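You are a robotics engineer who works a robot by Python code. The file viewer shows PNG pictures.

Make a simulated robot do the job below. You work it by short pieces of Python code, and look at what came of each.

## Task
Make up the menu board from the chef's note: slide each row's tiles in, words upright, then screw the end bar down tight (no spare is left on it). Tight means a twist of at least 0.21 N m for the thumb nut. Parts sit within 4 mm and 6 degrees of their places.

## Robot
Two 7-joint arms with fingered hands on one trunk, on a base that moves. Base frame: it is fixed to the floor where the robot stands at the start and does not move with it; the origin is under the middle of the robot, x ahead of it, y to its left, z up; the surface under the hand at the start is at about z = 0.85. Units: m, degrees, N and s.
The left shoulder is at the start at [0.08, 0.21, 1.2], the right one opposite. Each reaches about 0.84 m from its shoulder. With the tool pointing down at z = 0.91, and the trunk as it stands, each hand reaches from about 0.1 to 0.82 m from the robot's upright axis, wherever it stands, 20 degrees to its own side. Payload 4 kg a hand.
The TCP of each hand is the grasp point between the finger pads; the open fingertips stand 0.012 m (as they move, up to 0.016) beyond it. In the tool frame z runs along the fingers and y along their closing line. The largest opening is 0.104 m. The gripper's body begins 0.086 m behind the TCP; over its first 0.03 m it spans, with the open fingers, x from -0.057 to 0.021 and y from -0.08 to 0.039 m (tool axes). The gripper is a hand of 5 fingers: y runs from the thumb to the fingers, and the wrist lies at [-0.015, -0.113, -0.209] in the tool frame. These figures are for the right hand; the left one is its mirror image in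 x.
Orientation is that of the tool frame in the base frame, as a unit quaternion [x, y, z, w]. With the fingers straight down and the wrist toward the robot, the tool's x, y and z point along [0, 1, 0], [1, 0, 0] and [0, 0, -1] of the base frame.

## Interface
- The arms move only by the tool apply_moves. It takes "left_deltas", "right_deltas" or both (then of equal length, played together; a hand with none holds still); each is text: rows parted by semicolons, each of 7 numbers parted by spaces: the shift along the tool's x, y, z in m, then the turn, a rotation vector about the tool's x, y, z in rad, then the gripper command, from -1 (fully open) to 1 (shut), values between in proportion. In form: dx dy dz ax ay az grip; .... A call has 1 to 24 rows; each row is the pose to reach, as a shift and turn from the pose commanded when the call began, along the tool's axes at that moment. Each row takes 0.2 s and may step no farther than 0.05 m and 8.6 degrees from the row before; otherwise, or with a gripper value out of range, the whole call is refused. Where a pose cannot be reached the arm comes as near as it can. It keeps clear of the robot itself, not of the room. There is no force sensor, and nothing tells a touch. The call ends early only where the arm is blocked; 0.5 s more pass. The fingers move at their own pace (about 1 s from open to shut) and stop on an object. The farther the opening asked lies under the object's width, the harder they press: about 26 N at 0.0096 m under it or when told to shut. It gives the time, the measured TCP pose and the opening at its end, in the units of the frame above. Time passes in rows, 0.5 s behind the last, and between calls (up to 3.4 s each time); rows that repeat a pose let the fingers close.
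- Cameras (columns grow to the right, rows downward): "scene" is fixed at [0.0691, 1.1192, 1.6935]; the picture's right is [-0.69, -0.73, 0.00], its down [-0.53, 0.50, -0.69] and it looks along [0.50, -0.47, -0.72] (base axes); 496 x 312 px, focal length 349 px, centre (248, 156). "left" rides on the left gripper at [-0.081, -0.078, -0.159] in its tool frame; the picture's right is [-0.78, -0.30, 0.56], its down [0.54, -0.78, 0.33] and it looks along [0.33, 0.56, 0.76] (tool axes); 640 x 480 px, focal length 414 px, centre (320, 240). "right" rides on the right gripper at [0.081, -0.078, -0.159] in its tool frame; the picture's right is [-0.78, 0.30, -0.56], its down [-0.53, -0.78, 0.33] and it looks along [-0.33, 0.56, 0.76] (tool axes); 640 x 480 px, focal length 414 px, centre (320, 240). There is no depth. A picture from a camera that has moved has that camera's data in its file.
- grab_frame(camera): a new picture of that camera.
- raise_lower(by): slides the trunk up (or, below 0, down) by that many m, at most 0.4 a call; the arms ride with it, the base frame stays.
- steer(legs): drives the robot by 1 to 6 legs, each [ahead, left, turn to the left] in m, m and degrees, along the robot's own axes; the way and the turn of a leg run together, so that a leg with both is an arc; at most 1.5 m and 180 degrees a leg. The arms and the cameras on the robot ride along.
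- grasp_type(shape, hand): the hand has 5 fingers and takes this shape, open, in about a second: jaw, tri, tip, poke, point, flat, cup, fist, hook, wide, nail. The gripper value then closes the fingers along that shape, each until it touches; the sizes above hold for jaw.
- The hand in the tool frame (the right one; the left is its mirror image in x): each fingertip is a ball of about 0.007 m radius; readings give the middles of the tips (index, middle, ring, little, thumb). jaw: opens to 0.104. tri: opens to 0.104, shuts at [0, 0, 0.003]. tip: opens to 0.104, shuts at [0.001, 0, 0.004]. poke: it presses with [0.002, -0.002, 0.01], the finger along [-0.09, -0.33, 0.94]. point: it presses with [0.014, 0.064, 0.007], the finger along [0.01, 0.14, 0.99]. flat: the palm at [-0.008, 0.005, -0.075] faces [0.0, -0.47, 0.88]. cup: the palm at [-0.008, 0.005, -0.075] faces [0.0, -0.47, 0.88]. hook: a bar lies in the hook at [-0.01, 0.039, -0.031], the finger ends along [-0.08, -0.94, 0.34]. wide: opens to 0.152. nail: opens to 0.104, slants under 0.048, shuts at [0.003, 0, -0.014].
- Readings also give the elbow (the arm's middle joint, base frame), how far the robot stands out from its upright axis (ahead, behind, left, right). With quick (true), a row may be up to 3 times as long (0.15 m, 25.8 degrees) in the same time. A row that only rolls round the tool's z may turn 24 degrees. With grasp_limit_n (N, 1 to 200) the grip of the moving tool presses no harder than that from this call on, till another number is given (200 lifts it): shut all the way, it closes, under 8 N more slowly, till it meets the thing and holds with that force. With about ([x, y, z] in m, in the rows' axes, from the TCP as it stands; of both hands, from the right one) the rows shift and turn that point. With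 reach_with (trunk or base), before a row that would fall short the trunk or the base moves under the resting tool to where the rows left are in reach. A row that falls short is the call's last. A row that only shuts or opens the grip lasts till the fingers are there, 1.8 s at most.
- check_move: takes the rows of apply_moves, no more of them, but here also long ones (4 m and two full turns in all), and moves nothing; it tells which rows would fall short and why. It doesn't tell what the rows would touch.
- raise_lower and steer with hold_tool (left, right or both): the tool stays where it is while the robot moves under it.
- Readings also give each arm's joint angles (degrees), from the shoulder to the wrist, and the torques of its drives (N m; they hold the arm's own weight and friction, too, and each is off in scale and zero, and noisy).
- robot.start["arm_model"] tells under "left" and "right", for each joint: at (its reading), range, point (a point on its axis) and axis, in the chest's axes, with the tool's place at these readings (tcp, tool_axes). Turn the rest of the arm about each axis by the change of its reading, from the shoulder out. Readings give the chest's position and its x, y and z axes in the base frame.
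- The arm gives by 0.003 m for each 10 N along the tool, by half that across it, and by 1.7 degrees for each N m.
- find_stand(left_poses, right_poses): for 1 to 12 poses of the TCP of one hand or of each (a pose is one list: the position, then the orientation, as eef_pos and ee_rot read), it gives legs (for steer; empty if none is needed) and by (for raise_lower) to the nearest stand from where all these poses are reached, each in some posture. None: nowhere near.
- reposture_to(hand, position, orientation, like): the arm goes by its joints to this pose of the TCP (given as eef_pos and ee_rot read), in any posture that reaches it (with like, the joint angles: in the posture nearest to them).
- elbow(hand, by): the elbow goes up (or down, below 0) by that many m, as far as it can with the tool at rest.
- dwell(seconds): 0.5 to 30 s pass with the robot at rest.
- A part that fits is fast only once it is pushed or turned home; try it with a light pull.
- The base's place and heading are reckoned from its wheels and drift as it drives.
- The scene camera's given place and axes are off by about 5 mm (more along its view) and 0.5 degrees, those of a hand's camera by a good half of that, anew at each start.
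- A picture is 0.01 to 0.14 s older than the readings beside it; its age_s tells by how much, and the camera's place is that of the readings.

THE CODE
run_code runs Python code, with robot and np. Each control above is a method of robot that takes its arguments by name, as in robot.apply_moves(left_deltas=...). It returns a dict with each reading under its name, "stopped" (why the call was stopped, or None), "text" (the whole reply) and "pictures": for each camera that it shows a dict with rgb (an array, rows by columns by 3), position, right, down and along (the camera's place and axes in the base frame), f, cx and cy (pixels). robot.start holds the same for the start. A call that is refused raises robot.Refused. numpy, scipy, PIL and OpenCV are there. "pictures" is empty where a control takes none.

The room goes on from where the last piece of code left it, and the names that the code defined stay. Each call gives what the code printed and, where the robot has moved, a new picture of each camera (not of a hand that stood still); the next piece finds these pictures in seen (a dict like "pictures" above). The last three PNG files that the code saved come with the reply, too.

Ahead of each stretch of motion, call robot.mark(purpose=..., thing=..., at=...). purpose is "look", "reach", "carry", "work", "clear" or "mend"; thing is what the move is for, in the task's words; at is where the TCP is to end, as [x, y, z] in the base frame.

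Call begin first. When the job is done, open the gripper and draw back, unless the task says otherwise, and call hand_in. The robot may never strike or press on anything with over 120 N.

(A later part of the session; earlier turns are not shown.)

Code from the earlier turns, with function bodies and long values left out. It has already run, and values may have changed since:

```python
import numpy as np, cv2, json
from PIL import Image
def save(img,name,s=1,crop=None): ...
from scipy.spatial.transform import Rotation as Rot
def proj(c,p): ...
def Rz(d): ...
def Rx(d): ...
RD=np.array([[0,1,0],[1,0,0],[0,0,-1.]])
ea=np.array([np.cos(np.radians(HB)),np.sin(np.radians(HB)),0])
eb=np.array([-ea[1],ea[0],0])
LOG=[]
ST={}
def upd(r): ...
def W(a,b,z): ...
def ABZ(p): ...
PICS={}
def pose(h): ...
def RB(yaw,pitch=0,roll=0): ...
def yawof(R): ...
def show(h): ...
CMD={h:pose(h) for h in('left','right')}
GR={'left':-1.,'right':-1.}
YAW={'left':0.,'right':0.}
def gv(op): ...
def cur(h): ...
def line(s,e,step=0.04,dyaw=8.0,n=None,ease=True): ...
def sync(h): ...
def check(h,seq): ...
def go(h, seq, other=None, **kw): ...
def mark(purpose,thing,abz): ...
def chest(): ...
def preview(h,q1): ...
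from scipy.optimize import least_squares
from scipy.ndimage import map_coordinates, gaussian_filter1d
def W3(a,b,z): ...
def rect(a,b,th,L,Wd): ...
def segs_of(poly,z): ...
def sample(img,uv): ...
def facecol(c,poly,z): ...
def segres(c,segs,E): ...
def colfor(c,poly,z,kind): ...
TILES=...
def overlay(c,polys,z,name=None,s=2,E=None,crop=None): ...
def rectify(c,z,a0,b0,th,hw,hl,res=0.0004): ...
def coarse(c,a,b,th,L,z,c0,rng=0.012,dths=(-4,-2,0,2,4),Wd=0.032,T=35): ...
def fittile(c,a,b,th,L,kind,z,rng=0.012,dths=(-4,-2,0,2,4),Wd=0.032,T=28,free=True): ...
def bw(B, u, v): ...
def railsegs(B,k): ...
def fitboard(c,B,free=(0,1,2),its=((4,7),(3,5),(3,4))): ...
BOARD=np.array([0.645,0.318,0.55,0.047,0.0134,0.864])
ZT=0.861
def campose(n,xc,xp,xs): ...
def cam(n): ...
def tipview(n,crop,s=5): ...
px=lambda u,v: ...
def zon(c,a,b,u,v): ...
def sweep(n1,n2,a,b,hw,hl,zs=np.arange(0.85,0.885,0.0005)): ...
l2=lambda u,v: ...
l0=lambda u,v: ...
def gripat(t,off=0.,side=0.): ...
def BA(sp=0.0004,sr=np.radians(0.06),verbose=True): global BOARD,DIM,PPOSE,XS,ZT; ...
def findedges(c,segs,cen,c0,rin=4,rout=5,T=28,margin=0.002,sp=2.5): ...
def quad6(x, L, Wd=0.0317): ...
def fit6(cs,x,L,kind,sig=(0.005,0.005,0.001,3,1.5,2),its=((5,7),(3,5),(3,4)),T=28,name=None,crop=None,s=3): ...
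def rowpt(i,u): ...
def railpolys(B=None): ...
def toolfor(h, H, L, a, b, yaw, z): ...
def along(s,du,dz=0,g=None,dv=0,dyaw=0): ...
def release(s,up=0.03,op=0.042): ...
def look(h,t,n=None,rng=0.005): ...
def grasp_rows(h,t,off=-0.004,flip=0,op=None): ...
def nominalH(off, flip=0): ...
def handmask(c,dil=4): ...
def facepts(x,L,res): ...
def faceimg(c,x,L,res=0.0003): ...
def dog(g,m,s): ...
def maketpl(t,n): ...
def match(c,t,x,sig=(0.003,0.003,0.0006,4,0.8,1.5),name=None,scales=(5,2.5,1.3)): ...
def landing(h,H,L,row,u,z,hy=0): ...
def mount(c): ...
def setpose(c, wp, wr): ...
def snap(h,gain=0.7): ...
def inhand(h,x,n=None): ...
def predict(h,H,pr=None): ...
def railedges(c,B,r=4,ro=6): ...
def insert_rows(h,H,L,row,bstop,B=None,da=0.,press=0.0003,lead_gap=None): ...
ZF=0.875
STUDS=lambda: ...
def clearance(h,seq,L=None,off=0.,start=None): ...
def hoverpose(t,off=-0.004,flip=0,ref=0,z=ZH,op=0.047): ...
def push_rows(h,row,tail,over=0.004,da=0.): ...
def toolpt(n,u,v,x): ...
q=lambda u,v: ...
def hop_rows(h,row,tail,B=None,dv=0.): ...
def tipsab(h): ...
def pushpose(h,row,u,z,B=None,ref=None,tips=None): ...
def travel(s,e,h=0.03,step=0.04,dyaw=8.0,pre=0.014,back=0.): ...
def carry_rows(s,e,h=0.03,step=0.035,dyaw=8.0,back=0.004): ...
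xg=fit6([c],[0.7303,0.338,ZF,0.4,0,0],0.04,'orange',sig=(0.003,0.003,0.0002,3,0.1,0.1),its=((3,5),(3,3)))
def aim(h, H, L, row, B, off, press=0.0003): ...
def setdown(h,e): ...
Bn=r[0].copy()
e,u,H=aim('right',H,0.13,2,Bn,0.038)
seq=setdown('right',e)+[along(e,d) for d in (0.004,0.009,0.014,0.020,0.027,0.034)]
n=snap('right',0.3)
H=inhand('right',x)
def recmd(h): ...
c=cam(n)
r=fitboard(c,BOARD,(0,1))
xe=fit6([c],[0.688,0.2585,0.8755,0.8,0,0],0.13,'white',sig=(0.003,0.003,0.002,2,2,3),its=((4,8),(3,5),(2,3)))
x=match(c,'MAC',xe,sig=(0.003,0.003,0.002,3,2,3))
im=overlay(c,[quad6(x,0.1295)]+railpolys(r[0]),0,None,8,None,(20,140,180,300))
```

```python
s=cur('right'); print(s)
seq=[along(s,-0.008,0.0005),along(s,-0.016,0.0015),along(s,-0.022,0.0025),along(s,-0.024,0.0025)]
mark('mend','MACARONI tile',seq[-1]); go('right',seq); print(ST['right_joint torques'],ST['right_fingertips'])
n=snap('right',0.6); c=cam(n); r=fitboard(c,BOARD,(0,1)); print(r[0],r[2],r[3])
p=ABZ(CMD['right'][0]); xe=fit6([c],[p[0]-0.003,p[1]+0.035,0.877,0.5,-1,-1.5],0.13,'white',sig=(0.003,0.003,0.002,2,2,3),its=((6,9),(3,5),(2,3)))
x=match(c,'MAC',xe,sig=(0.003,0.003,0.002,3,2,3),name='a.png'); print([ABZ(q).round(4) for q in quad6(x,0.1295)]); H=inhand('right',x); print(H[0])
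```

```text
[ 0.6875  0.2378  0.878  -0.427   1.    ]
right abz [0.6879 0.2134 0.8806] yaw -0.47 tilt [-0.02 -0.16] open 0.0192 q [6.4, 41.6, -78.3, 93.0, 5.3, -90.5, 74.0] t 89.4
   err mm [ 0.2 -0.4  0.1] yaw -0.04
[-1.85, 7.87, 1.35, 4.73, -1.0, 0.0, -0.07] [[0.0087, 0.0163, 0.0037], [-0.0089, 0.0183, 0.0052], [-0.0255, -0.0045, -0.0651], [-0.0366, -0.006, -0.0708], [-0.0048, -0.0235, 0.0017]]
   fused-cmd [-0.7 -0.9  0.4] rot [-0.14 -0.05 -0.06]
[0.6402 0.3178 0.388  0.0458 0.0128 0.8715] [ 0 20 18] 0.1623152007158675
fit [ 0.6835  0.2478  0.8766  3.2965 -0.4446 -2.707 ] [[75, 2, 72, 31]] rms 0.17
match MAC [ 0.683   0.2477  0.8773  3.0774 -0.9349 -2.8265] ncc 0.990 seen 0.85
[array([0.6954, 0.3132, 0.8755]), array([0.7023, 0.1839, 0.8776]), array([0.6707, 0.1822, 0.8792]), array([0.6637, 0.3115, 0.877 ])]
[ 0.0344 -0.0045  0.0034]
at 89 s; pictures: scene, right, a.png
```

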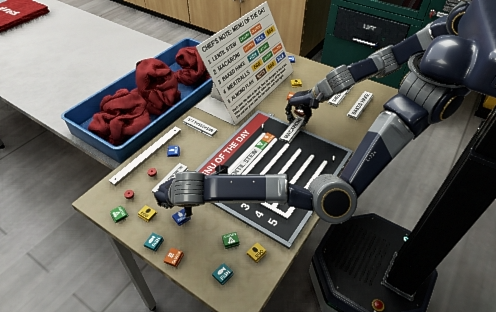

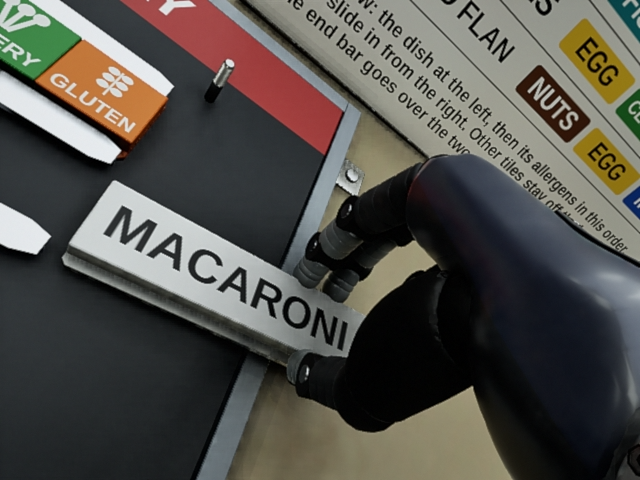

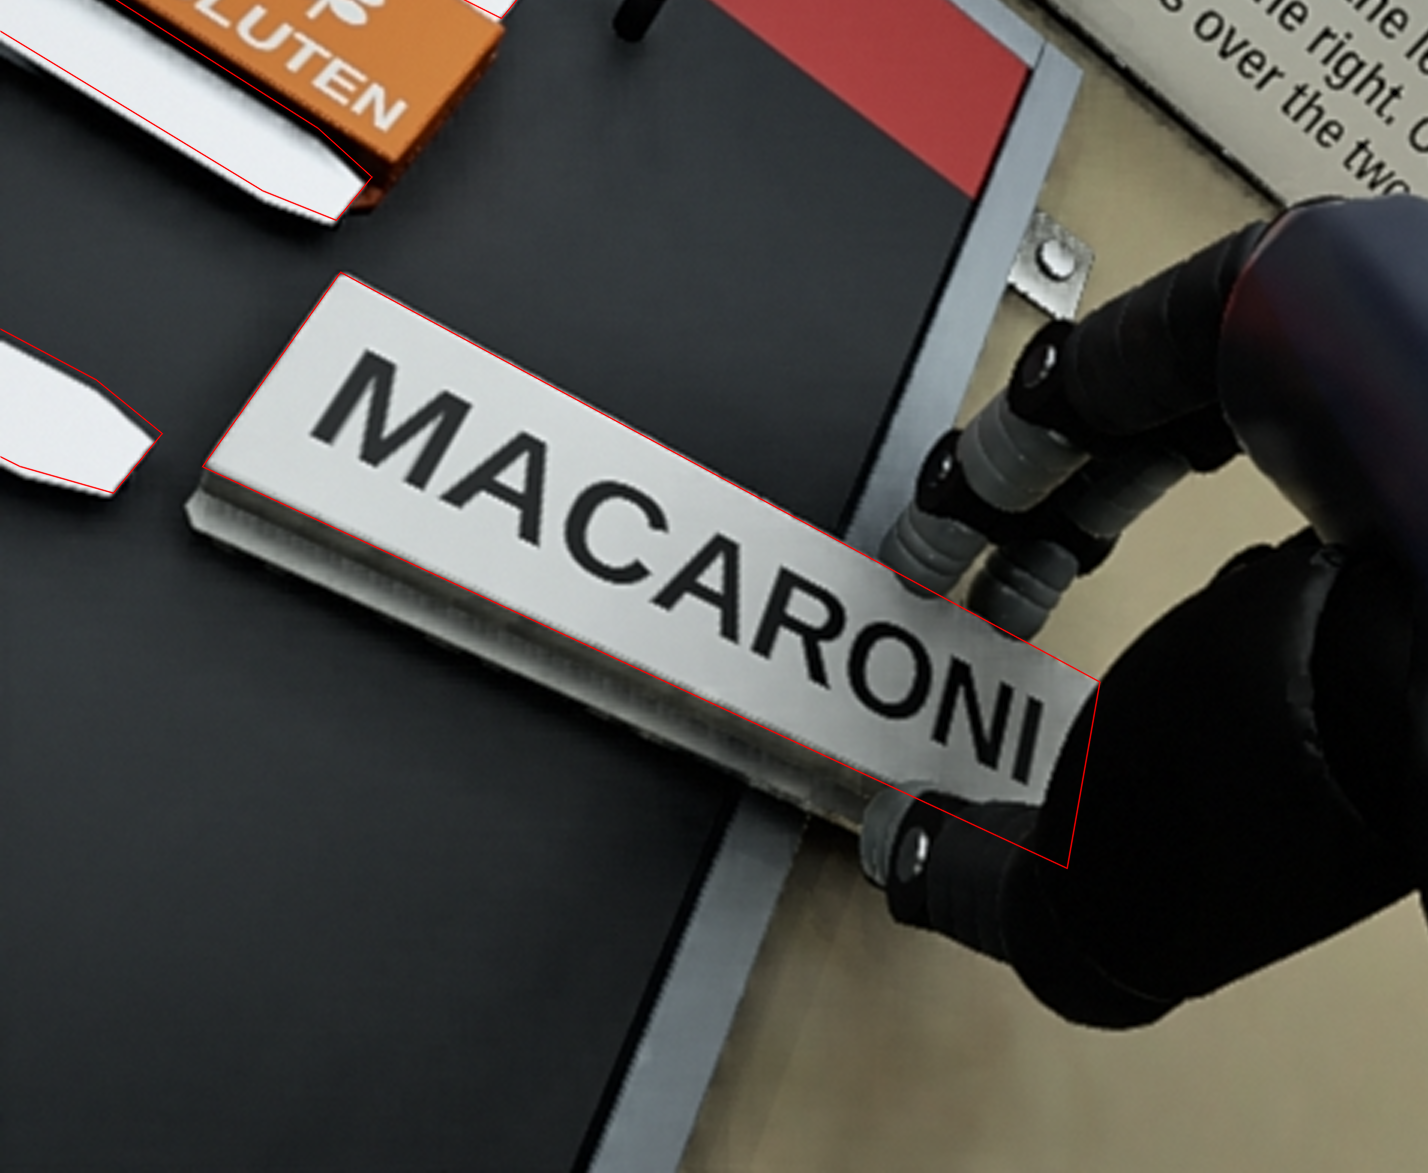

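```python
ATT={'left':np.zeros(2),'right':np.zeros(2)}
EB=np.stack([ea,eb,[0,0,1]],1)
def torows(h,seq,atts=None):
    p0,R0=CMD[h]; out=[]; prev=np.zeros(3)
    for i,(a,b,z,yaw,g) in enumerate(seq):
        at=ATT[h] if atts is None else atts[i]
        d=R0.T@(W(a,b,z)-p0); rv=Rot.from_matrix(R0.T@RB(yaw,*at)).as_rotvec(); n=np.linalg.norm(rv)
        if n>1e-6:
            alt=rv/n*(n-2*np.pi)
            if np.linalg.norm(alt-prev)<np.linalg.norm(rv-prev): rv=alt
        prev=rv; out.append(' '.join('%.5f'%x for x in [*d,*rv,g]))
    return ';'.join(out)
def attseq(h,n,att):
    # att: None or (target, first row, last row) of the change
    if att is None: return [ATT[h].copy()]*n
    tg,i0,i1=att; return [ATT[h]+(np.array(tg)-ATT[h])*np.clip((i-i0+1)/(i1-i0+1),0,1) for i in range(n)]
def go(h,seq,other=None,att=None,oatt=None,**kw):
    o='left' if h=='right' else 'right'; r=None; S={h:list(seq)}
    if other is not None:
        n=max(len(seq),len(other)); S={h:list(seq)+[seq[-1]]*(n-len(seq)),o:list(other)+[other[-1]]*(n-len(other))}
    n=len(S[h]); AT={k:attseq(k,n,att if k==h else oatt) for k in S}
    nch=int(np.ceil(n/24)); sz=int(np.ceil(n/nch))
    for i in range(0,n,sz):
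        ch={k:v[i:i+sz] for k,v in S.items()}
        r=upd(robot.apply_moves(**{k+'_deltas':torows(k,v,AT[k][i:i+sz]) for k,v in ch.items()},**kw))
        for k,v in ch.items():
            a,b,z,yaw,g=v[-1]; ATT[k]=AT[k][i:i+sz][-1].copy(); CMD[k]=(W(a,b,z),RB(yaw,*ATT[k])); GR[k]=g; YAW[k]=yaw
        LOG.append((ch,{k:v for k,v in r.items() if k!='pictures'}))
        if r.get('stopped'):
            for k in ch: sync(k)
            break
    for k in S:
        show(k); ERR[k]=(ABZ(pose(k)[0])-ABZ(CMD[k][0]))*1000; print('   err mm',ERR[k].round(1),'yaw %.2f'%((yawof(pose(k)[1])-YAW[k]+180)%360-180),'tq',ST[k+'_joint torques'])
    return r
ERR={}
def handfor(h,H,L,lead_ab,zgrip,yaw,pitch=0.,ref=None):
    # hand pose for the tile with roll 0, the given pitch, its left end over lead_ab, its top at the pinch at zgrip
    Rt=EB@Rz(yaw)@Rx(pitch); R=Rt@H[1].T; e=Rot.from_matrix(EB.T@R@RD.T).as_euler('ZYX',degrees=True)
    cen=R@H[0]; lf=Rt[:,1]; lead=ABZ(cen+lf*(L-0.0005)/2); gp=cen-lf*(cen@lf)
    ref=YAW[h] if ref is None else ref; hy=e[0]+360*round((ref-e[0])/360)
    return np.array([lead_ab[0]-lead[0],lead_ab[1]-lead[1],zgrip-gp[2],hy,GR[h]]),np.array([-e[1],e[2]])
def mouth(B,row,u): return bw(B,np.array(u),np.array((3-row)*B[3]))
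FILLED={1}
def fitboard(c,B,free=(0,1),cur_row=None,skipfar=()):
    B=np.array(B,float); free=list(free)
    # coarse: bright inside the rail tops, dark just outside their far edges and tips
    g=c['rgb'].min(2).astype(float); hm=handmask(c,5) if c.get('tips') is not None and abs(c['tips'][4][1])<0.034 else np.zeros((480,640))
    occ={k for k in range(6) if (k+1) in FILLED or (k+1)==cur_row}   # near edge hidden by the tiles in front
    U=[];V=[];Nn=[];Kd=[]
    for k in range(6):
        v=(2.5-k)*B[3]
        for u in np.arange(0.012,0.10,0.003):
            U.append(u);V.append(v+B[4]/2);Nn.append((0,1));Kd.append(0)
            if k not in occ: U.append(u);V.append(v-B[4]/2);Nn.append((0,-1));Kd.append(0)
        for dv in np.linspace(-0.003,0.0035,8): U.append(0);V.append(v+dv);Nn.append((-1,0));Kd.append(1)
    U,V,Nn,Kd=map(np.array,(U,V,Nn,Kd))
    def score(b):
        o=[]
        for sg in (-1,1):
            q=bw(b,U+sg*0.0005*Nn[:,0],V+sg*0.0005*Nn[:,1]); P3=W3(q[:,0],q[:,1],np.full(len(q),b[5])); uv=proj(c,P3)
            ok=(uv[:,0]>1)&(uv[:,0]<639)&(uv[:,1]>1)&(uv[:,1]<479)&((P3-c['position'])@c['along']>0.02); uv[~ok]=1
            o.append(np.where(ok&(hm[uv[:,1].astype(int),uv[:,0].astype(int)]==0),map_coordinates(g,[uv[:,1]-.5,uv[:,0]-.5],order=1),np.nan))
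        return o[0]-o[1]
    for j,kd in ((0,0),(1,1)):
        ds=np.arange(-0.005,0.0051,0.0002); sc=[np.nansum(score(B+np.eye(6)[j]*d)[Kd==kd]) for d in ds]
        if max(sc)>200: B[j]+=ds[int(np.argmax(sc))]
    B0=B.copy()
    for r,ro in ((3,3),(2.5,2.5)):
        EE=railedges(c,B,r,ro); EE={k:(E[E[:,0]!=1] if k in occ else E) for k,E in EE.items()}; EE={k:E for k,E in EE.items() if len(E)}
        if not EE: return B,{},np.zeros(3),9
        def f(x):
            b=B.copy(); b[free]=x
            return np.r_[np.concatenate([segres(c,railsegs(b,k)[0],E) for k,E in EE.items()]),(b-B0)*[300,300,.5,100,100,100]]
        B[free]=least_squares(f,B[free],loss='cauchy',f_scale=0.7,x_scale=np.array([1e-3,1e-3,1,1e-4,1e-4,1e-3])[free]).x
    r=np.concatenate([segres(c,railsegs(B,k)[0],E) for k,E in EE.items()]); cnt=sum(np.bincount(E[:,0].astype(int),minlength=3) for E in EE.values())
    print('board in this picture',B[:3].round(4),cnt,'rms %.2f'%np.sqrt(np.mean(r**2))); return B,EE,cnt,np.sqrt(np.mean(r**2))
Bn=fitboard(c,BOARD)[0]
for k in ('R42','R43'): fitboard(cam(k),BOARD)
e,at=handfor('right',H,0.13,mouth(Bn,2,-0.007),ZF+0.0012,BOARD[2],-1.8); s=cur('right'); print(s,e,at)
mark('mend','MACARONI tile',e); go('right',[s+(e-s)*0.5,e],att=(at,0,1))
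n=snap('right',0.5); c=cam(n); Bn=fitboard(c,BOARD)[0]; x=predict('right',H); x[4]=-0.7; x[2]+=0.0006
x=match(c,'MAC',x,sig=(0.003,0.003,0.001,3,2,3)); print([ABZ(q).round(4) for q in quad6(x,0.1295)],mouth(Bn,2,0)); H=inhand('right',x); print(H[0])
overlay(c,[quad6(x,0.1295)]+railpolys(Bn),0,'a.png',4,None,(0,100,300,380));
```

```text
board in this picture [0.6379 0.3177 0.388 ] [35 11 21] rms 0.49
board in this picture [0.6387 0.3178 0.388 ] [27  7 21] rms 0.47
[ 0.6873  0.2133  0.8807 -0.4651  1.    ] [ 0.6867  0.2118  0.8792 -3.0696  1.    ] [ 2.8829 -0.7774]
right abz [0.6868 0.2128 0.8779] yaw -2.89 tilt [ 2.53 -0.67] open 0.0192 q [5.5, 40.7, -79.4, 93.1, 1.3, -92.0, 77.3] t 90.1
   err mm [ 0.1  1.  -1.3] yaw 0.18 tq [-2.22, 8.0, 0.87, 4.06, -1.29, -0.05, 0.16]
   fused-cmd [-1.2  0.9 -0.5] rot [0.17 0.38 0.22]
board in this picture [0.6386 0.3182 0.388 ] [30  9 21] rms 0.42
match MAC [ 0.6827  0.2463  0.8757  1.9344 -0.6932 -0.1198] ncc 0.990 seen 0.85
[array([0.6963, 0.3115, 0.8749]), array([0.7007, 0.1821, 0.8765]), array([0.669 , 0.181 , 0.8765]), array([0.6646, 0.3104, 0.875 ])] [0.6844 0.3185]
[ 0.0338 -0.0054  0.0025]
at 90 s; pictures: scene, a.png
```

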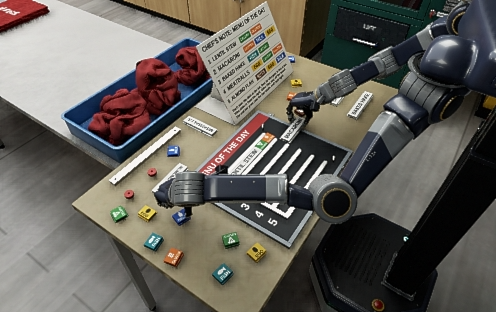

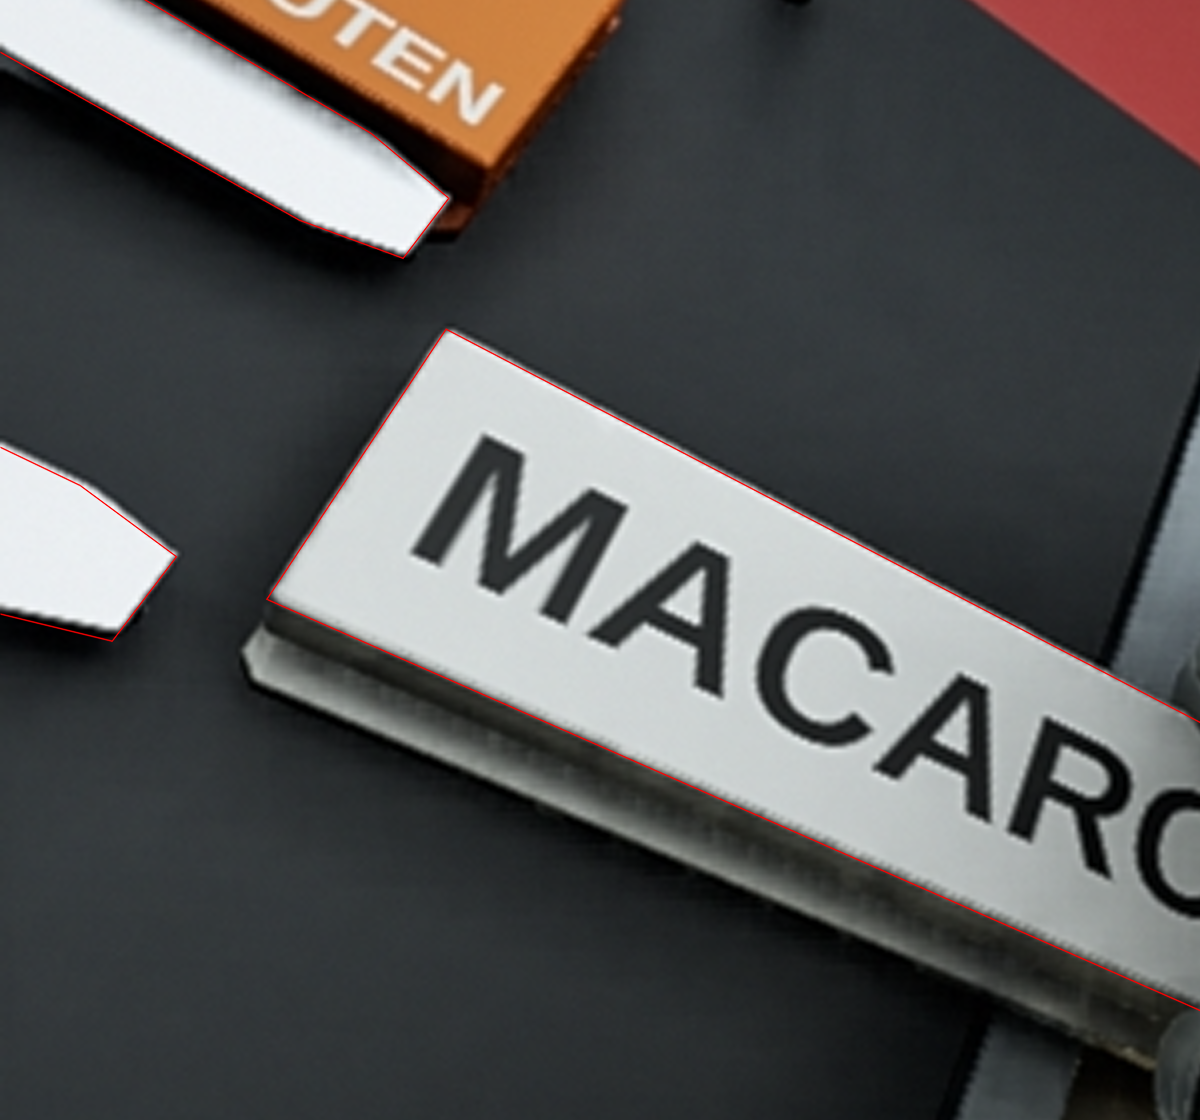

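```python
def lead_of(x,L): return np.array([ABZ(q) for q in quad6(x,L-0.0005)])[[0,3]].mean(0)
def status(x,L,B,row):
    le=lead_of(x,L); m=mouth(B,row,le[1]-mouth(B,row,0)[1]); print('   front: %.1f mm off line, %.1f mm in, top z %.4f; yaw %.1f pitch %.1f roll %.1f'%((le[0]-m[0])*1e3,(le[1]-mouth(B,row,0)[1])*1e3,le[2],x[3]-BOARD[2],x[4],x[5])); return le[0]-m[0]
e,at=handfor('right',H,0.13,mouth(Bn,2,-0.004),ZF+0.0014,BOARD[2],-0.8); s=cur('right'); print(s,e,at)
mark('mend','MACARONI tile',e); go('right',[s+(e-s)*0.5+[0,0,0.002,0,0],e+[0,0,0.001,0,0],e],att=(at,0,1))
n=snap('right',0.5); c=cam(n); Bn=fitboard(c,BOARD)[0]; x=predict('right',H)
x=match(c,'MAC',x,sig=(0.003,0.003,0.001,3,2,3)); status(x,0.13,Bn,2); H=inhand('right',x); print(H[0])
overlay(c,[quad6(x,0.1295)]+railpolys(Bn),0,'a.png',4,None,(0,100,300,380));
```

```text
[ 0.6861  0.2122  0.8789 -2.9665  1.    ] [ 0.6874  0.2156  0.8792 -4.5066  1.    ] [ 2.8396 -0.7597]
right abz [0.6897 0.2156 0.88  ] yaw -4.58 tilt [ 2.77 -1.23] open 0.0192 q [3.0, 41.3, -78.1, 91.4, 1.0, -93.5, 78.9] t 91.1
   err mm [2.3 0.  0.8] yaw -0.08 tq [-2.67, 7.58, 0.78, 3.0, -1.33, 0.14, 0.03]
   fused-cmd [1.2 0.3 0.4] rot [-0.21  0.03 -0.11]
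board in this picture [0.6384 0.3183 0.388 ] [32  9 22] rms 0.32
match MAC [ 0.6854  0.2498  0.8762  0.4557 -0.7027 -0.0448] ncc 0.989 seen 0.85
   front: 0.6 mm off line, -4.1 mm in, top z 0.8754; yaw 0.1 pitch -0.7 roll -0.0
[ 0.0338 -0.0054  0.0024]
at 91 s; pictures: scene, right, a.png
```

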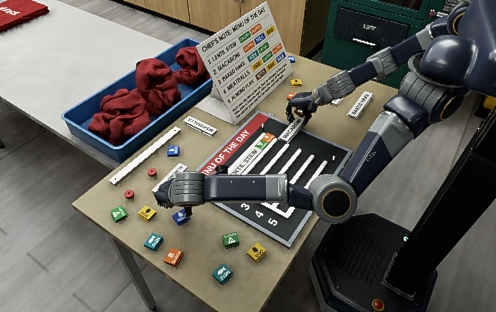

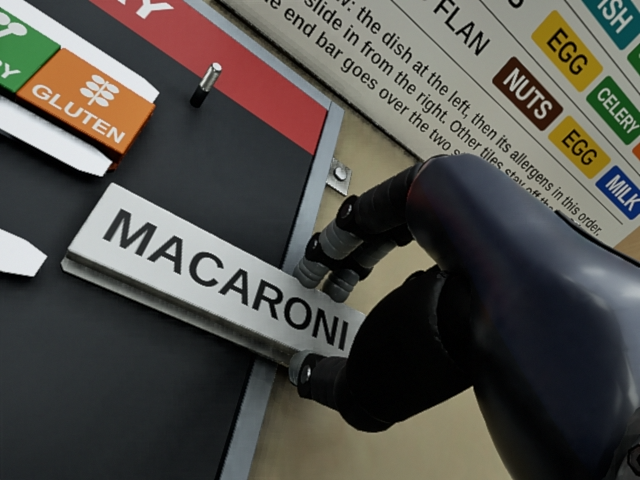

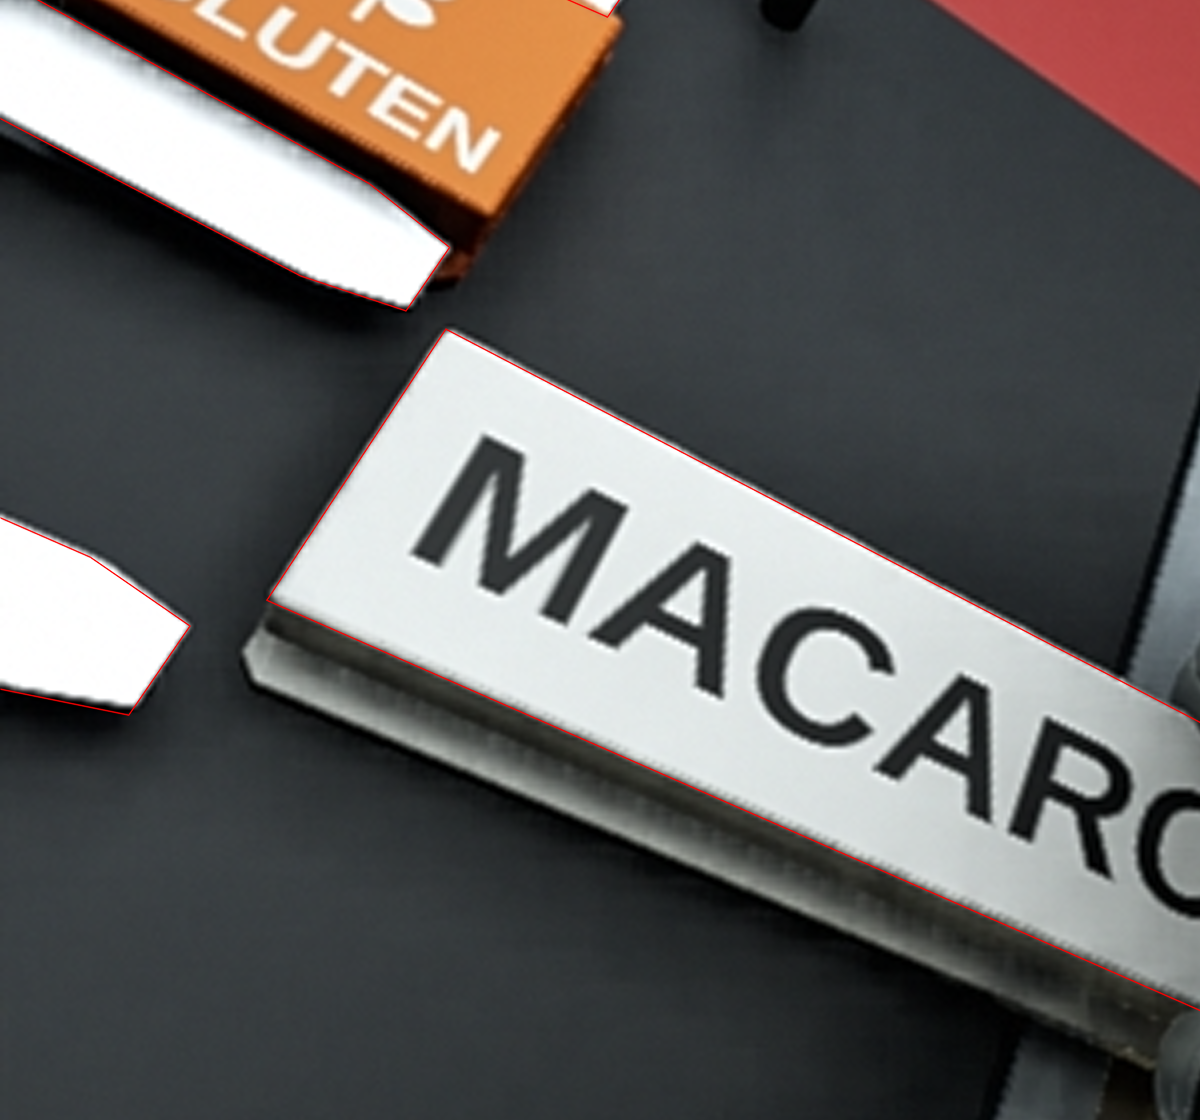

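```python
s=cur('right'); mark('work','MACARONI tile',along(s,0.084))
go('right',[along(s,0.002,-0.0004,dv=-0.0003),along(s,0.006,-0.0005,dv=-0.0004),along(s,0.011,-0.0005,dv=-0.0004),along(s,0.016,-0.0005,dv=-0.0004)])
n=snap('right',0); c=cam(n); Bn=fitboard(c,BOARD,cur_row=2)[0]; x=match(c,'MAC',predict('right',H,c['tool']),sig=(0.003,0.003,0.001,3,2,3)); off=status(x,0.13,Bn,2)
if ERR['right'][1]>-2 and lead_of(x,0.13)[1]-Bn[1]>0.0095:
    s=cur('right'); du=0.2995-s[1]; seq=line(s,along(s,du,-0.0009),0.012)
    go('right',seq,att=(ATT['right']+[0,0.6],0,3))
    n=snap('right',0); c=cam(n); Bn=fitboard(c,BOARD,cur_row=2)[0]; x=match(c,'MAC',predict('right',H,c['tool']),sig=(0.003,0.003,0.001,3,2,3)); off=status(x,0.13,Bn,2)
```

```text
right abz [0.688  0.2325 0.8793] yaw -4.59 tilt [ 2.6  -1.21] open 0.0192 q [-1.1, 42.3, -76.2, 88.8, 1.5, -93.9, 80.2] t 92.2
   err mm [0.5 0.7 0.5] yaw -0.03 tq [-1.3, 8.9, 0.83, 4.16, -1.01, 0.09, 0.01]
board in this picture [0.6393 0.3193 0.388 ] [50  4 31] rms 0.31
match MAC [ 0.6849  0.2664  0.8766  0.2317 -0.6294 -0.159 ] ncc 0.990 seen 0.85
   front: -0.4 mm off line, 11.5 mm in, top z 0.8759; yaw -0.2 pitch -0.6 roll -0.2
right abz [0.6865 0.2997 0.8774] yaw -4.69 tilt [ 2.63 -0.48] open 0.0192 q [-16.9, 47.9, -70.1, 75.9, 4.6, -92.5, 85.3] t 93.9
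   err mm [-0.5  0.2 -0.5] yaw -0.14 tq [-2.96, 9.95, 0.85, 3.5, -1.12, -0.05, 0.04]
board in this picture [0.6383 0.3192 0.388 ] [129  34  14] rms 0.95
match MAC [ 0.6838  0.3337  0.875   0.0969 -0.0623 -0.0135] ncc 0.995 seen 0.85
   front: 0.1 mm off line, 78.9 mm in, top z 0.8750; yaw -0.3 pitch -0.1 roll -0.0
at 94 s; pictures: scene, right
```

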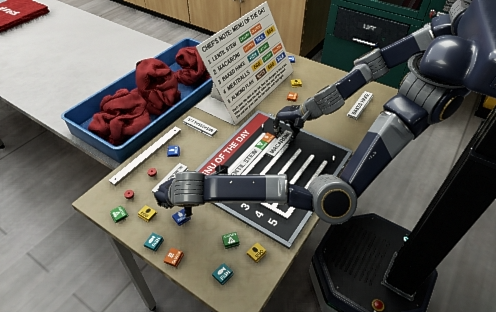

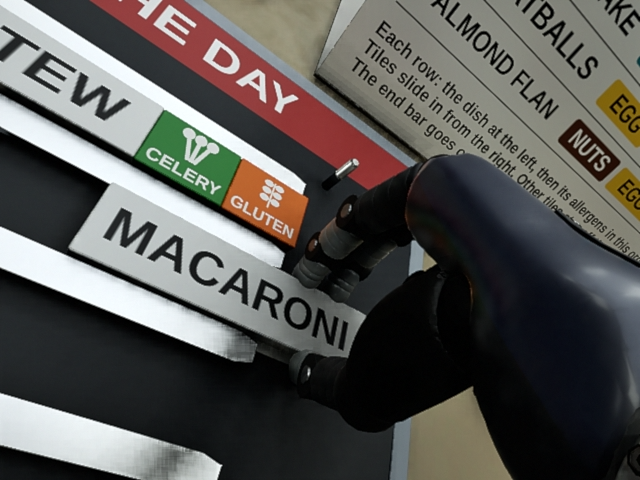

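```python
PIT=(1.7,0.)
TAIL={2:x[1]-0.0647}
def release(s,up=0.03,op=0.041):
    g=gv(op); return [np.r_[s[:4],g],along(np.r_[s[:4],g],-0.002,0.008),along(np.r_[s[:4],g],-0.004,up*0.75)]
def to_hover(h,t,off=-0.004,flip=0,ref=0,op=0.047,hh=0.02,leave=None,purpose='reach',name=None,other=None,oatt=None,run=True,**kw):
    s=cur(h); seq=release(s) if leave is None else leave
    e=hoverpose(t,off,flip,ref,op=op); seq=seq+travel(seq[-1] if seq else s,e,hh,pre=0.010,dyaw=8.2)
    cl=clearance(h,seq)
    if not run: return seq
    assert cl>0.002
    mark(purpose,name or t+' tile',e); go(h,seq,other=other,att=(PIT,3,len(seq)-3),oatt=oatt,**kw)
    n=snap(h); look(h,t,n); maketpl(t,n); return n
to_hover('right','GLU_R',name='GLUTEN tile',hh=0.012)
```

```text
rows 13 stud clearance 30.5 mm (row 1), over tiles 9000.0 mm (row None)
right abz [0.7885 0.0659 0.8921] yaw 18.01 tilt [1.84 0.5 ] open 0.0461 q [40.7, 47.0, -81.3, 92.5, 27.9, -63.6, 30.5] t 97.9
   err mm [ 1.  -0.5 -0.9] yaw 0.04 tq [-2.76, 7.88, 1.57, 3.65, -0.55, 0.65, 0.1]
   fused-cmd [ 0.6 -0.7 -0.1] rot [ 0.02 -0.26 -0.02]
R50 GLU_R [ 0.7862  0.0702 17.9715] -> [ 0.7869  0.0694 17.9891  0.0395  0.0311] [28 20 24 23] 0.29
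at 98 s; pictures: scene, right
```

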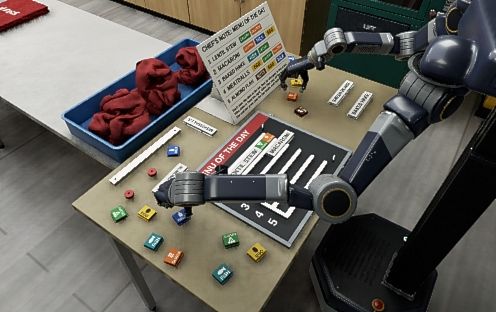

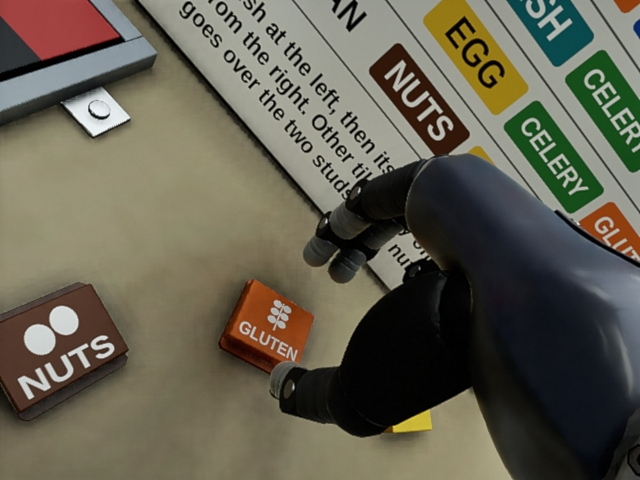

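```python
HH={}
def grasp(h,t,off=-0.004,flip=0,name=None,limit=13,other=None,oatt=None):
    seq=grasp_rows(h,t,off,flip); mark('reach',name or t+' tile',seq[-1]); go(h,seq,other=other,oatt=oatt,grasp_limit_n=limit); return held(h,t)
def held(h,t,name=None):
    n=snap(h,0.5); x0=np.array([*TILES[t][:2],ZT,TILES[t][2],0,0]); x=match(cam(n),t,x0,sig=(0.003,0.003,0.0004,4,0.8,1.5),name=name)
    HH[h]=inhand(h,x); print('   in hand',HH[h][0],np.array(ST[h+'_fingertips'])[[0,1,4]].tolist()); return x
def carry(h,t,row,u,name=None,hh=0.02,hy=0,lift=0.005,pitch=0.,off=0.004,other=None,oatt=None,run=True):
    L=TILES[t][3]; e,at=handfor(h,HH[h],L,mouth(BOARD,row,u),ZF+lift,BOARD[2],pitch,ref=hy); seq=carry_rows(cur(h),e,hh,dyaw=8.2)
    cl=clearance(h,seq,L,off); print('   to',e,at)
    if not run: return seq
    assert cl>0.004
    mark('carry',name or t+' tile',e); go(h,seq,att=(at,2,len(seq)-3),other=other,oatt=oatt); return sight(h,t,row)
def sight(h,t,row,gain=0.6,sig=(0.003,0.003,0.0008,4,2,2),name='a.png'):
    L=TILES[t][3]; n=snap(h,gain); c=cam(n); global Bn,X
    Bn=fitboard(c,BOARD,cur_row=row)[0]; X=match(c,t,predict(h,HH[h],c['tool']),sig=sig); status(X,L,Bn,row); HH[h]=inhand(h,X,n)
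    if name: overlay(c,[quad6(X,L-0.0005)]+railpolys(Bn),0,name,3,None,(60,120,420,440) if h=='right' else (110,180,470,480))
    return n
grasp('right','GLU_R',name='GLUTEN tile'); carry('right','GLU_R',2,TAIL[2]-0.318-0.008,'GLUTEN tile')
```

```text
right abz [0.7878 0.0676 0.863 ] yaw 18.01 tilt [1.59 0.56] open 0.0274 q [41.1, 44.1, -82.8, 89.2, 25.8, -59.6, 29.5] t 100.4
   err mm [-0.4  2.  -1.3] yaw 0.02 tq [-1.93, 6.97, 1.71, 4.1, -0.42, 0.56, 0.06]
   fused-cmd [-0.9  1.6 -0.6] rot [ 0.04  0.01 -0.02]
match GLU_R [ 0.7874  0.0692  0.8616 19.1672 -0.1368 -0.5049] ncc 0.989 seen 0.78
   in hand [0.0028 0.0005 0.0025] [[0.0089, 0.0207, 0.0041], [-0.0089, 0.0212, 0.0047], [-0.0001, -0.0222, 0.0029]]
   rows 12 stud clearance 64.6 mm (row 12), over tiles 9000.0 mm (row None)
   to [ 0.6853  0.2385  0.8824 -0.8064  1.    ] [2.2072 0.1652]
right abz [0.6854 0.239  0.8816] yaw -0.63 tilt [ 2.18 -0.17] open 0.0262 q [0.2, 41.8, -76.1, 90.5, 2.4, -91.3, 76.6] t 103.2
   err mm [ 0.2  0.5 -0.8] yaw 0.18 tq [-2.51, 7.41, 0.81, 4.3, -1.22, 0.03, 0.16]
   fused-cmd [-0.9  0.  -0.1] rot [-0.29 -0.04  0.18]
board in this picture [0.6393 0.3192 0.388 ] [69  2 30] rms 0.41
match GLU_R [ 0.685   0.2422  0.8799 -1.7431 -1.3322  0.0539] ncc 0.989 seen 0.79
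   front: 0.1 mm off line, -57.6 mm in, top z 0.8795; yaw -2.1 pitch -1.3 roll 0.1
at 103 s; pictures: scene, right, a.png
```

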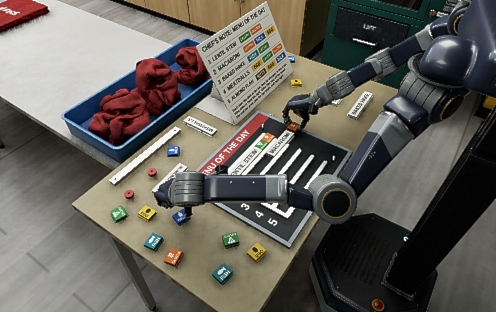

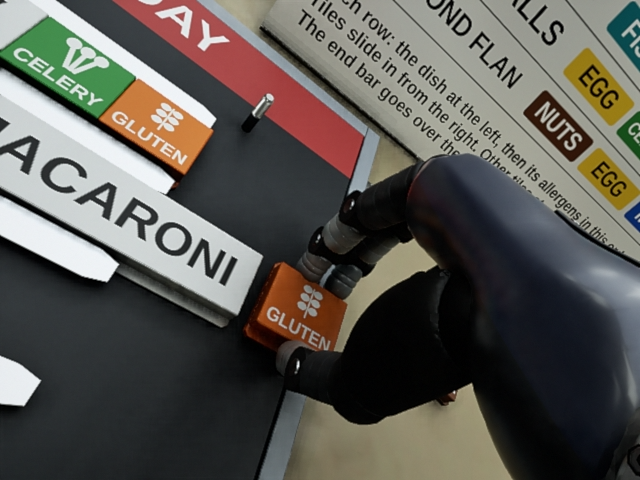

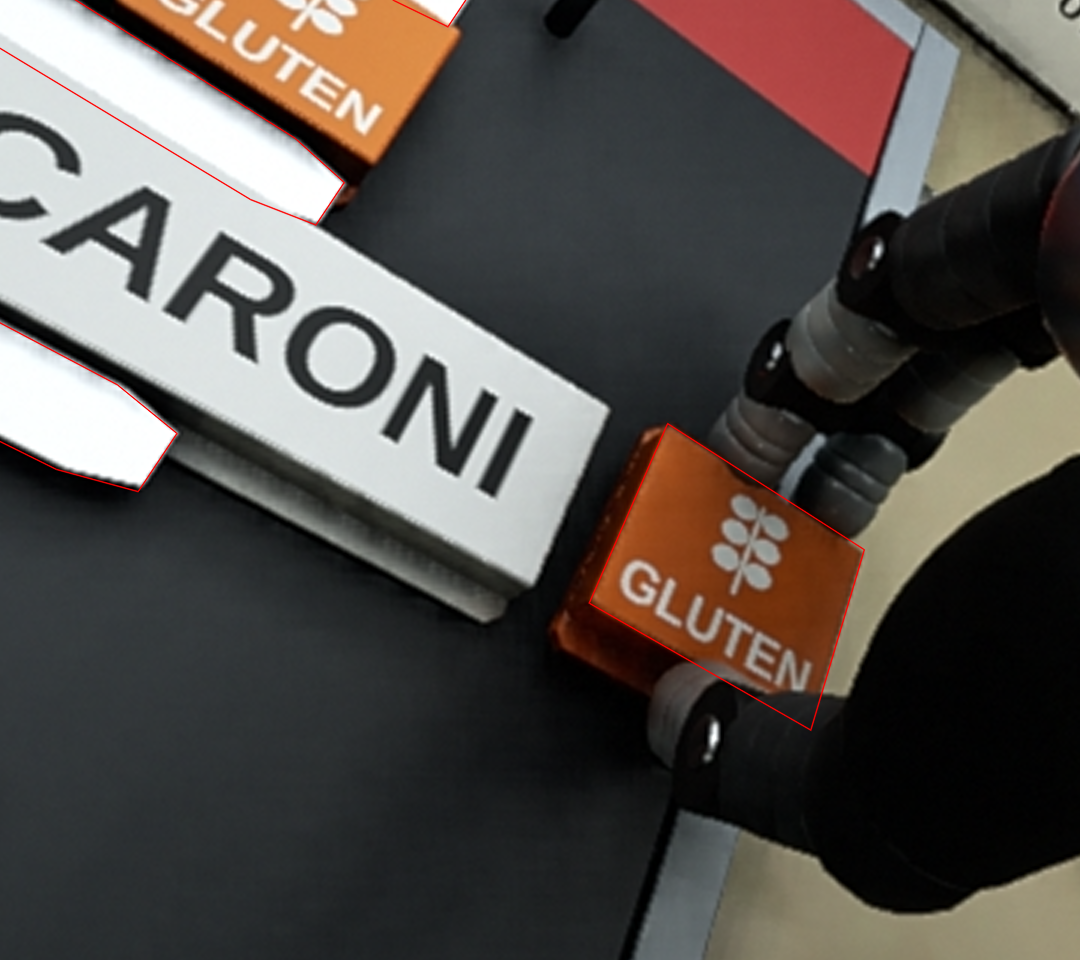

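```python
def slide(h,t,row,stop=-0.0175,name=None,press=0.0002,pitch=-0.4,ustop=None):
    L=TILES[t][3]; s=cur(h); u=lead_of(X,L)[1]-mouth(Bn,row,0)[1]
    e,at=handfor(h,HH[h],L,mouth(Bn,row,u),ZF-press,BOARD[2],pitch); at=ATT[h]+np.clip(at-ATT[h],-2.5,2.5)
    print('   correction',((e-s)[:3]*1e3).round(1),'yaw %.2f'%(e[3]-s[3]),'att',at)
    du=mouth(Bn,row,0)[1]+stop-e[1] if ustop is None else ustop-u
    seq=setdown(h,e); a=along(e,du-0.010); seq+=line(seq[-1],a,0.009,ease=False)+[along(e,du-0.005),along(e,du-0.0015),along(e,du)]
    mark('work',name or t+' tile',seq[-1]); go(h,seq,att=(at,0,1)); n=sight(h,t,row,0)
    TAIL[row]=X[1]-(L-0.0005)/2; print('   tail %.1f mm from the mouth'%((TAIL[row]-mouth(Bn,row,0)[1])*1e3)); return n
slide('right','GLU_R',2,name='GLUTEN tile')
```

```text
correction [ 0.8 -0.1 -5.2] yaw 2.09 att [2.1594 0.9246]
right abz [0.6853 0.3016 0.8766] yaw 1.23 tilt [2.22 1.09] open 0.0262 q [-13.2, 46.6, -71.4, 79.1, 5.1, -88.0, 80.5] t 105.8
   err mm [ 0.3 -0.5 -0.6] yaw -0.18 tq [-2.67, 8.99, 0.36, 3.55, -0.87, 0.14, 0.13]
board in this picture [0.6378 0.3193 0.388 ] [145  37  19] rms 0.90
match GLU_R [ 0.6846  0.3046  0.8751  1.0584 -0.3678 -0.1418] ncc 0.988 seen 0.79
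   front: 0.6 mm off line, 4.7 mm in, top z 0.8750; yaw 0.7 pitch -0.4 roll -0.1
   tail -34.8 mm from the mouth
at 106 s; pictures: scene, right, a.png
```

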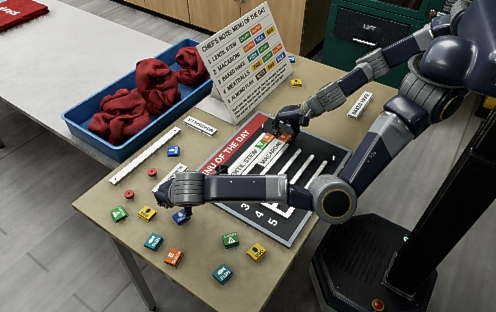

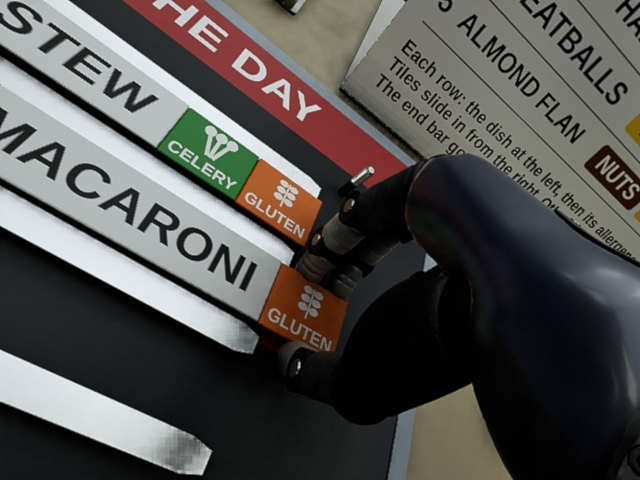

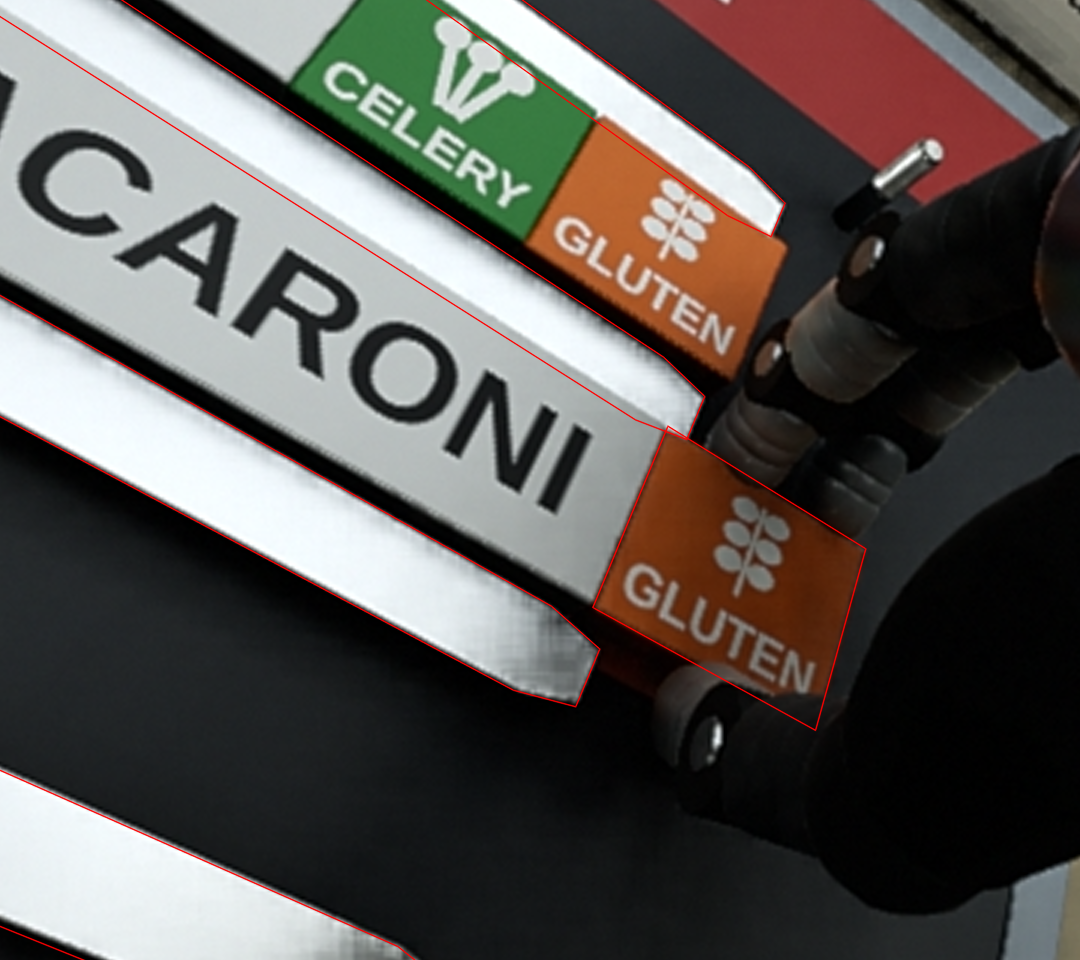

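```python
def swap(hgo,tgo,hgr,tgr,off=-0.004,flip=0,ref=0,goff=-0.004,gflip=0,name=None,limit=13,hh=0.02,leave=None,op=0.047):
    # hgo leaves for its next tile; hgr pinches its tile meanwhile
    seq=to_hover(hgo,tgo,off,flip,ref,op=op,hh=hh,leave=leave,run=False); assert clearance(hgo,seq)>0.002
    g=grasp_rows(hgr,tgr,goff,gflip); k=max(len(seq)-len(g),0); oth=[cur(hgr)]*k+g
    mark('reach',name,g[-1]); go(hgo,seq,other=oth,att=(PIT,3,len(seq)-3),oatt=(PIT,k,k+1),grasp_limit_n=limit)
    n=snap(hgo); look(hgo,tgo,n); maketpl(tgo,n); return held(hgr,tgr)
swap('right','EGG_R','left','MILK_N',name='MILK tile (left hand), EGG tile (right hand)',hh=0.012)
carry('left','MILK_N',2,TAIL[2]-0.3185-0.009,'MILK tile',hh=0.035)
```

```text
rows 15 stud clearance 33.2 mm (row 1), over tiles 9000.0 mm (row None)
   rows 15 stud clearance 33.2 mm (row 1), over tiles 9000.0 mm (row None)
right abz [ 0.8166 -0.0225  0.8926] yaw -49.07 tilt [ 1.31 -0.97] open 0.0455 q [22.5, 45.1, -63.3, 78.7, 0.9, -97.3, 83.6] t 109.3
   err mm [ 0.8 -0.7 -0.4] yaw 0.02 tq [-1.6, 9.91, 0.29, 4.4, -1.27, -0.05, 0.1]
left abz [0.768  0.7281 0.8641] yaw -15.89 tilt [ 1.45 -0.2 ] open 0.034 q [65.6, 56.3, -46.1, 40.1, 70.3, -65.8, -62.3] t 109.3
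   err mm [ 0.2  0.3 -0.2] yaw 0.31 tq [0.36, 14.82, 3.89, 2.42, 0.73, 0.55, -0.04]
   fused-cmd [-0.4 -1.1 -0.4] rot [ 0.29 -0.06 -0.02]
R54 EGG_R [  0.8188  -0.0191 -49.0892] -> [  0.8187  -0.02   -49.2702   0.0393   0.0315] [28 21 24 24] 0.2
   fused-cmd [ 0.6 -0.2 -0.3] rot [0.15 0.21 0.27]
match MILK_N [  0.7685   0.7311   0.8615 -17.3622  -0.0529   0.1591] ncc 0.992 seen 0.68
   in hand [ 0.0034 -0.0006  0.0026] [[-0.0087, 0.0213, 0.0033], [0.0097, 0.0234, 0.0042], [-0.0002, -0.0241, 0.0024]]
   rows 20 stud clearance 42.2 mm (row 16), over tiles 24.0 mm (row 16)
   to [0.6864 0.2521 0.8826 1.6865 1.    ] [1.4336 0.1254]
left abz [0.6862 0.253  0.8821] yaw 1.40 tilt [1.51 0.51] open 0.0283 q [47.5, 13.1, -79.9, 110.6, -9.7, -81.4, 35.8] t 114.3
   err mm [-0.2  0.9 -0.5] yaw -0.28 tq [0.37, 3.16, 1.51, 3.24, -0.55, 1.07, -0.09]
   fused-cmd [-0.4  0.9 -0.7] rot [ 0.3   0.01 -0.2 ]
board in this picture [0.6381 0.3185 0.388 ] [23 16  1] rms 0.29
match MILK_N [ 0.6856  0.2564  0.8792  0.2041 -0.1109 -0.7574] ncc 0.990 seen 0.68
   front: 1.3 mm off line, -42.7 mm in, top z 0.8792; yaw -0.2 pitch -0.1 roll -0.8
at 114 s; pictures: scene, right, left, a.png
```

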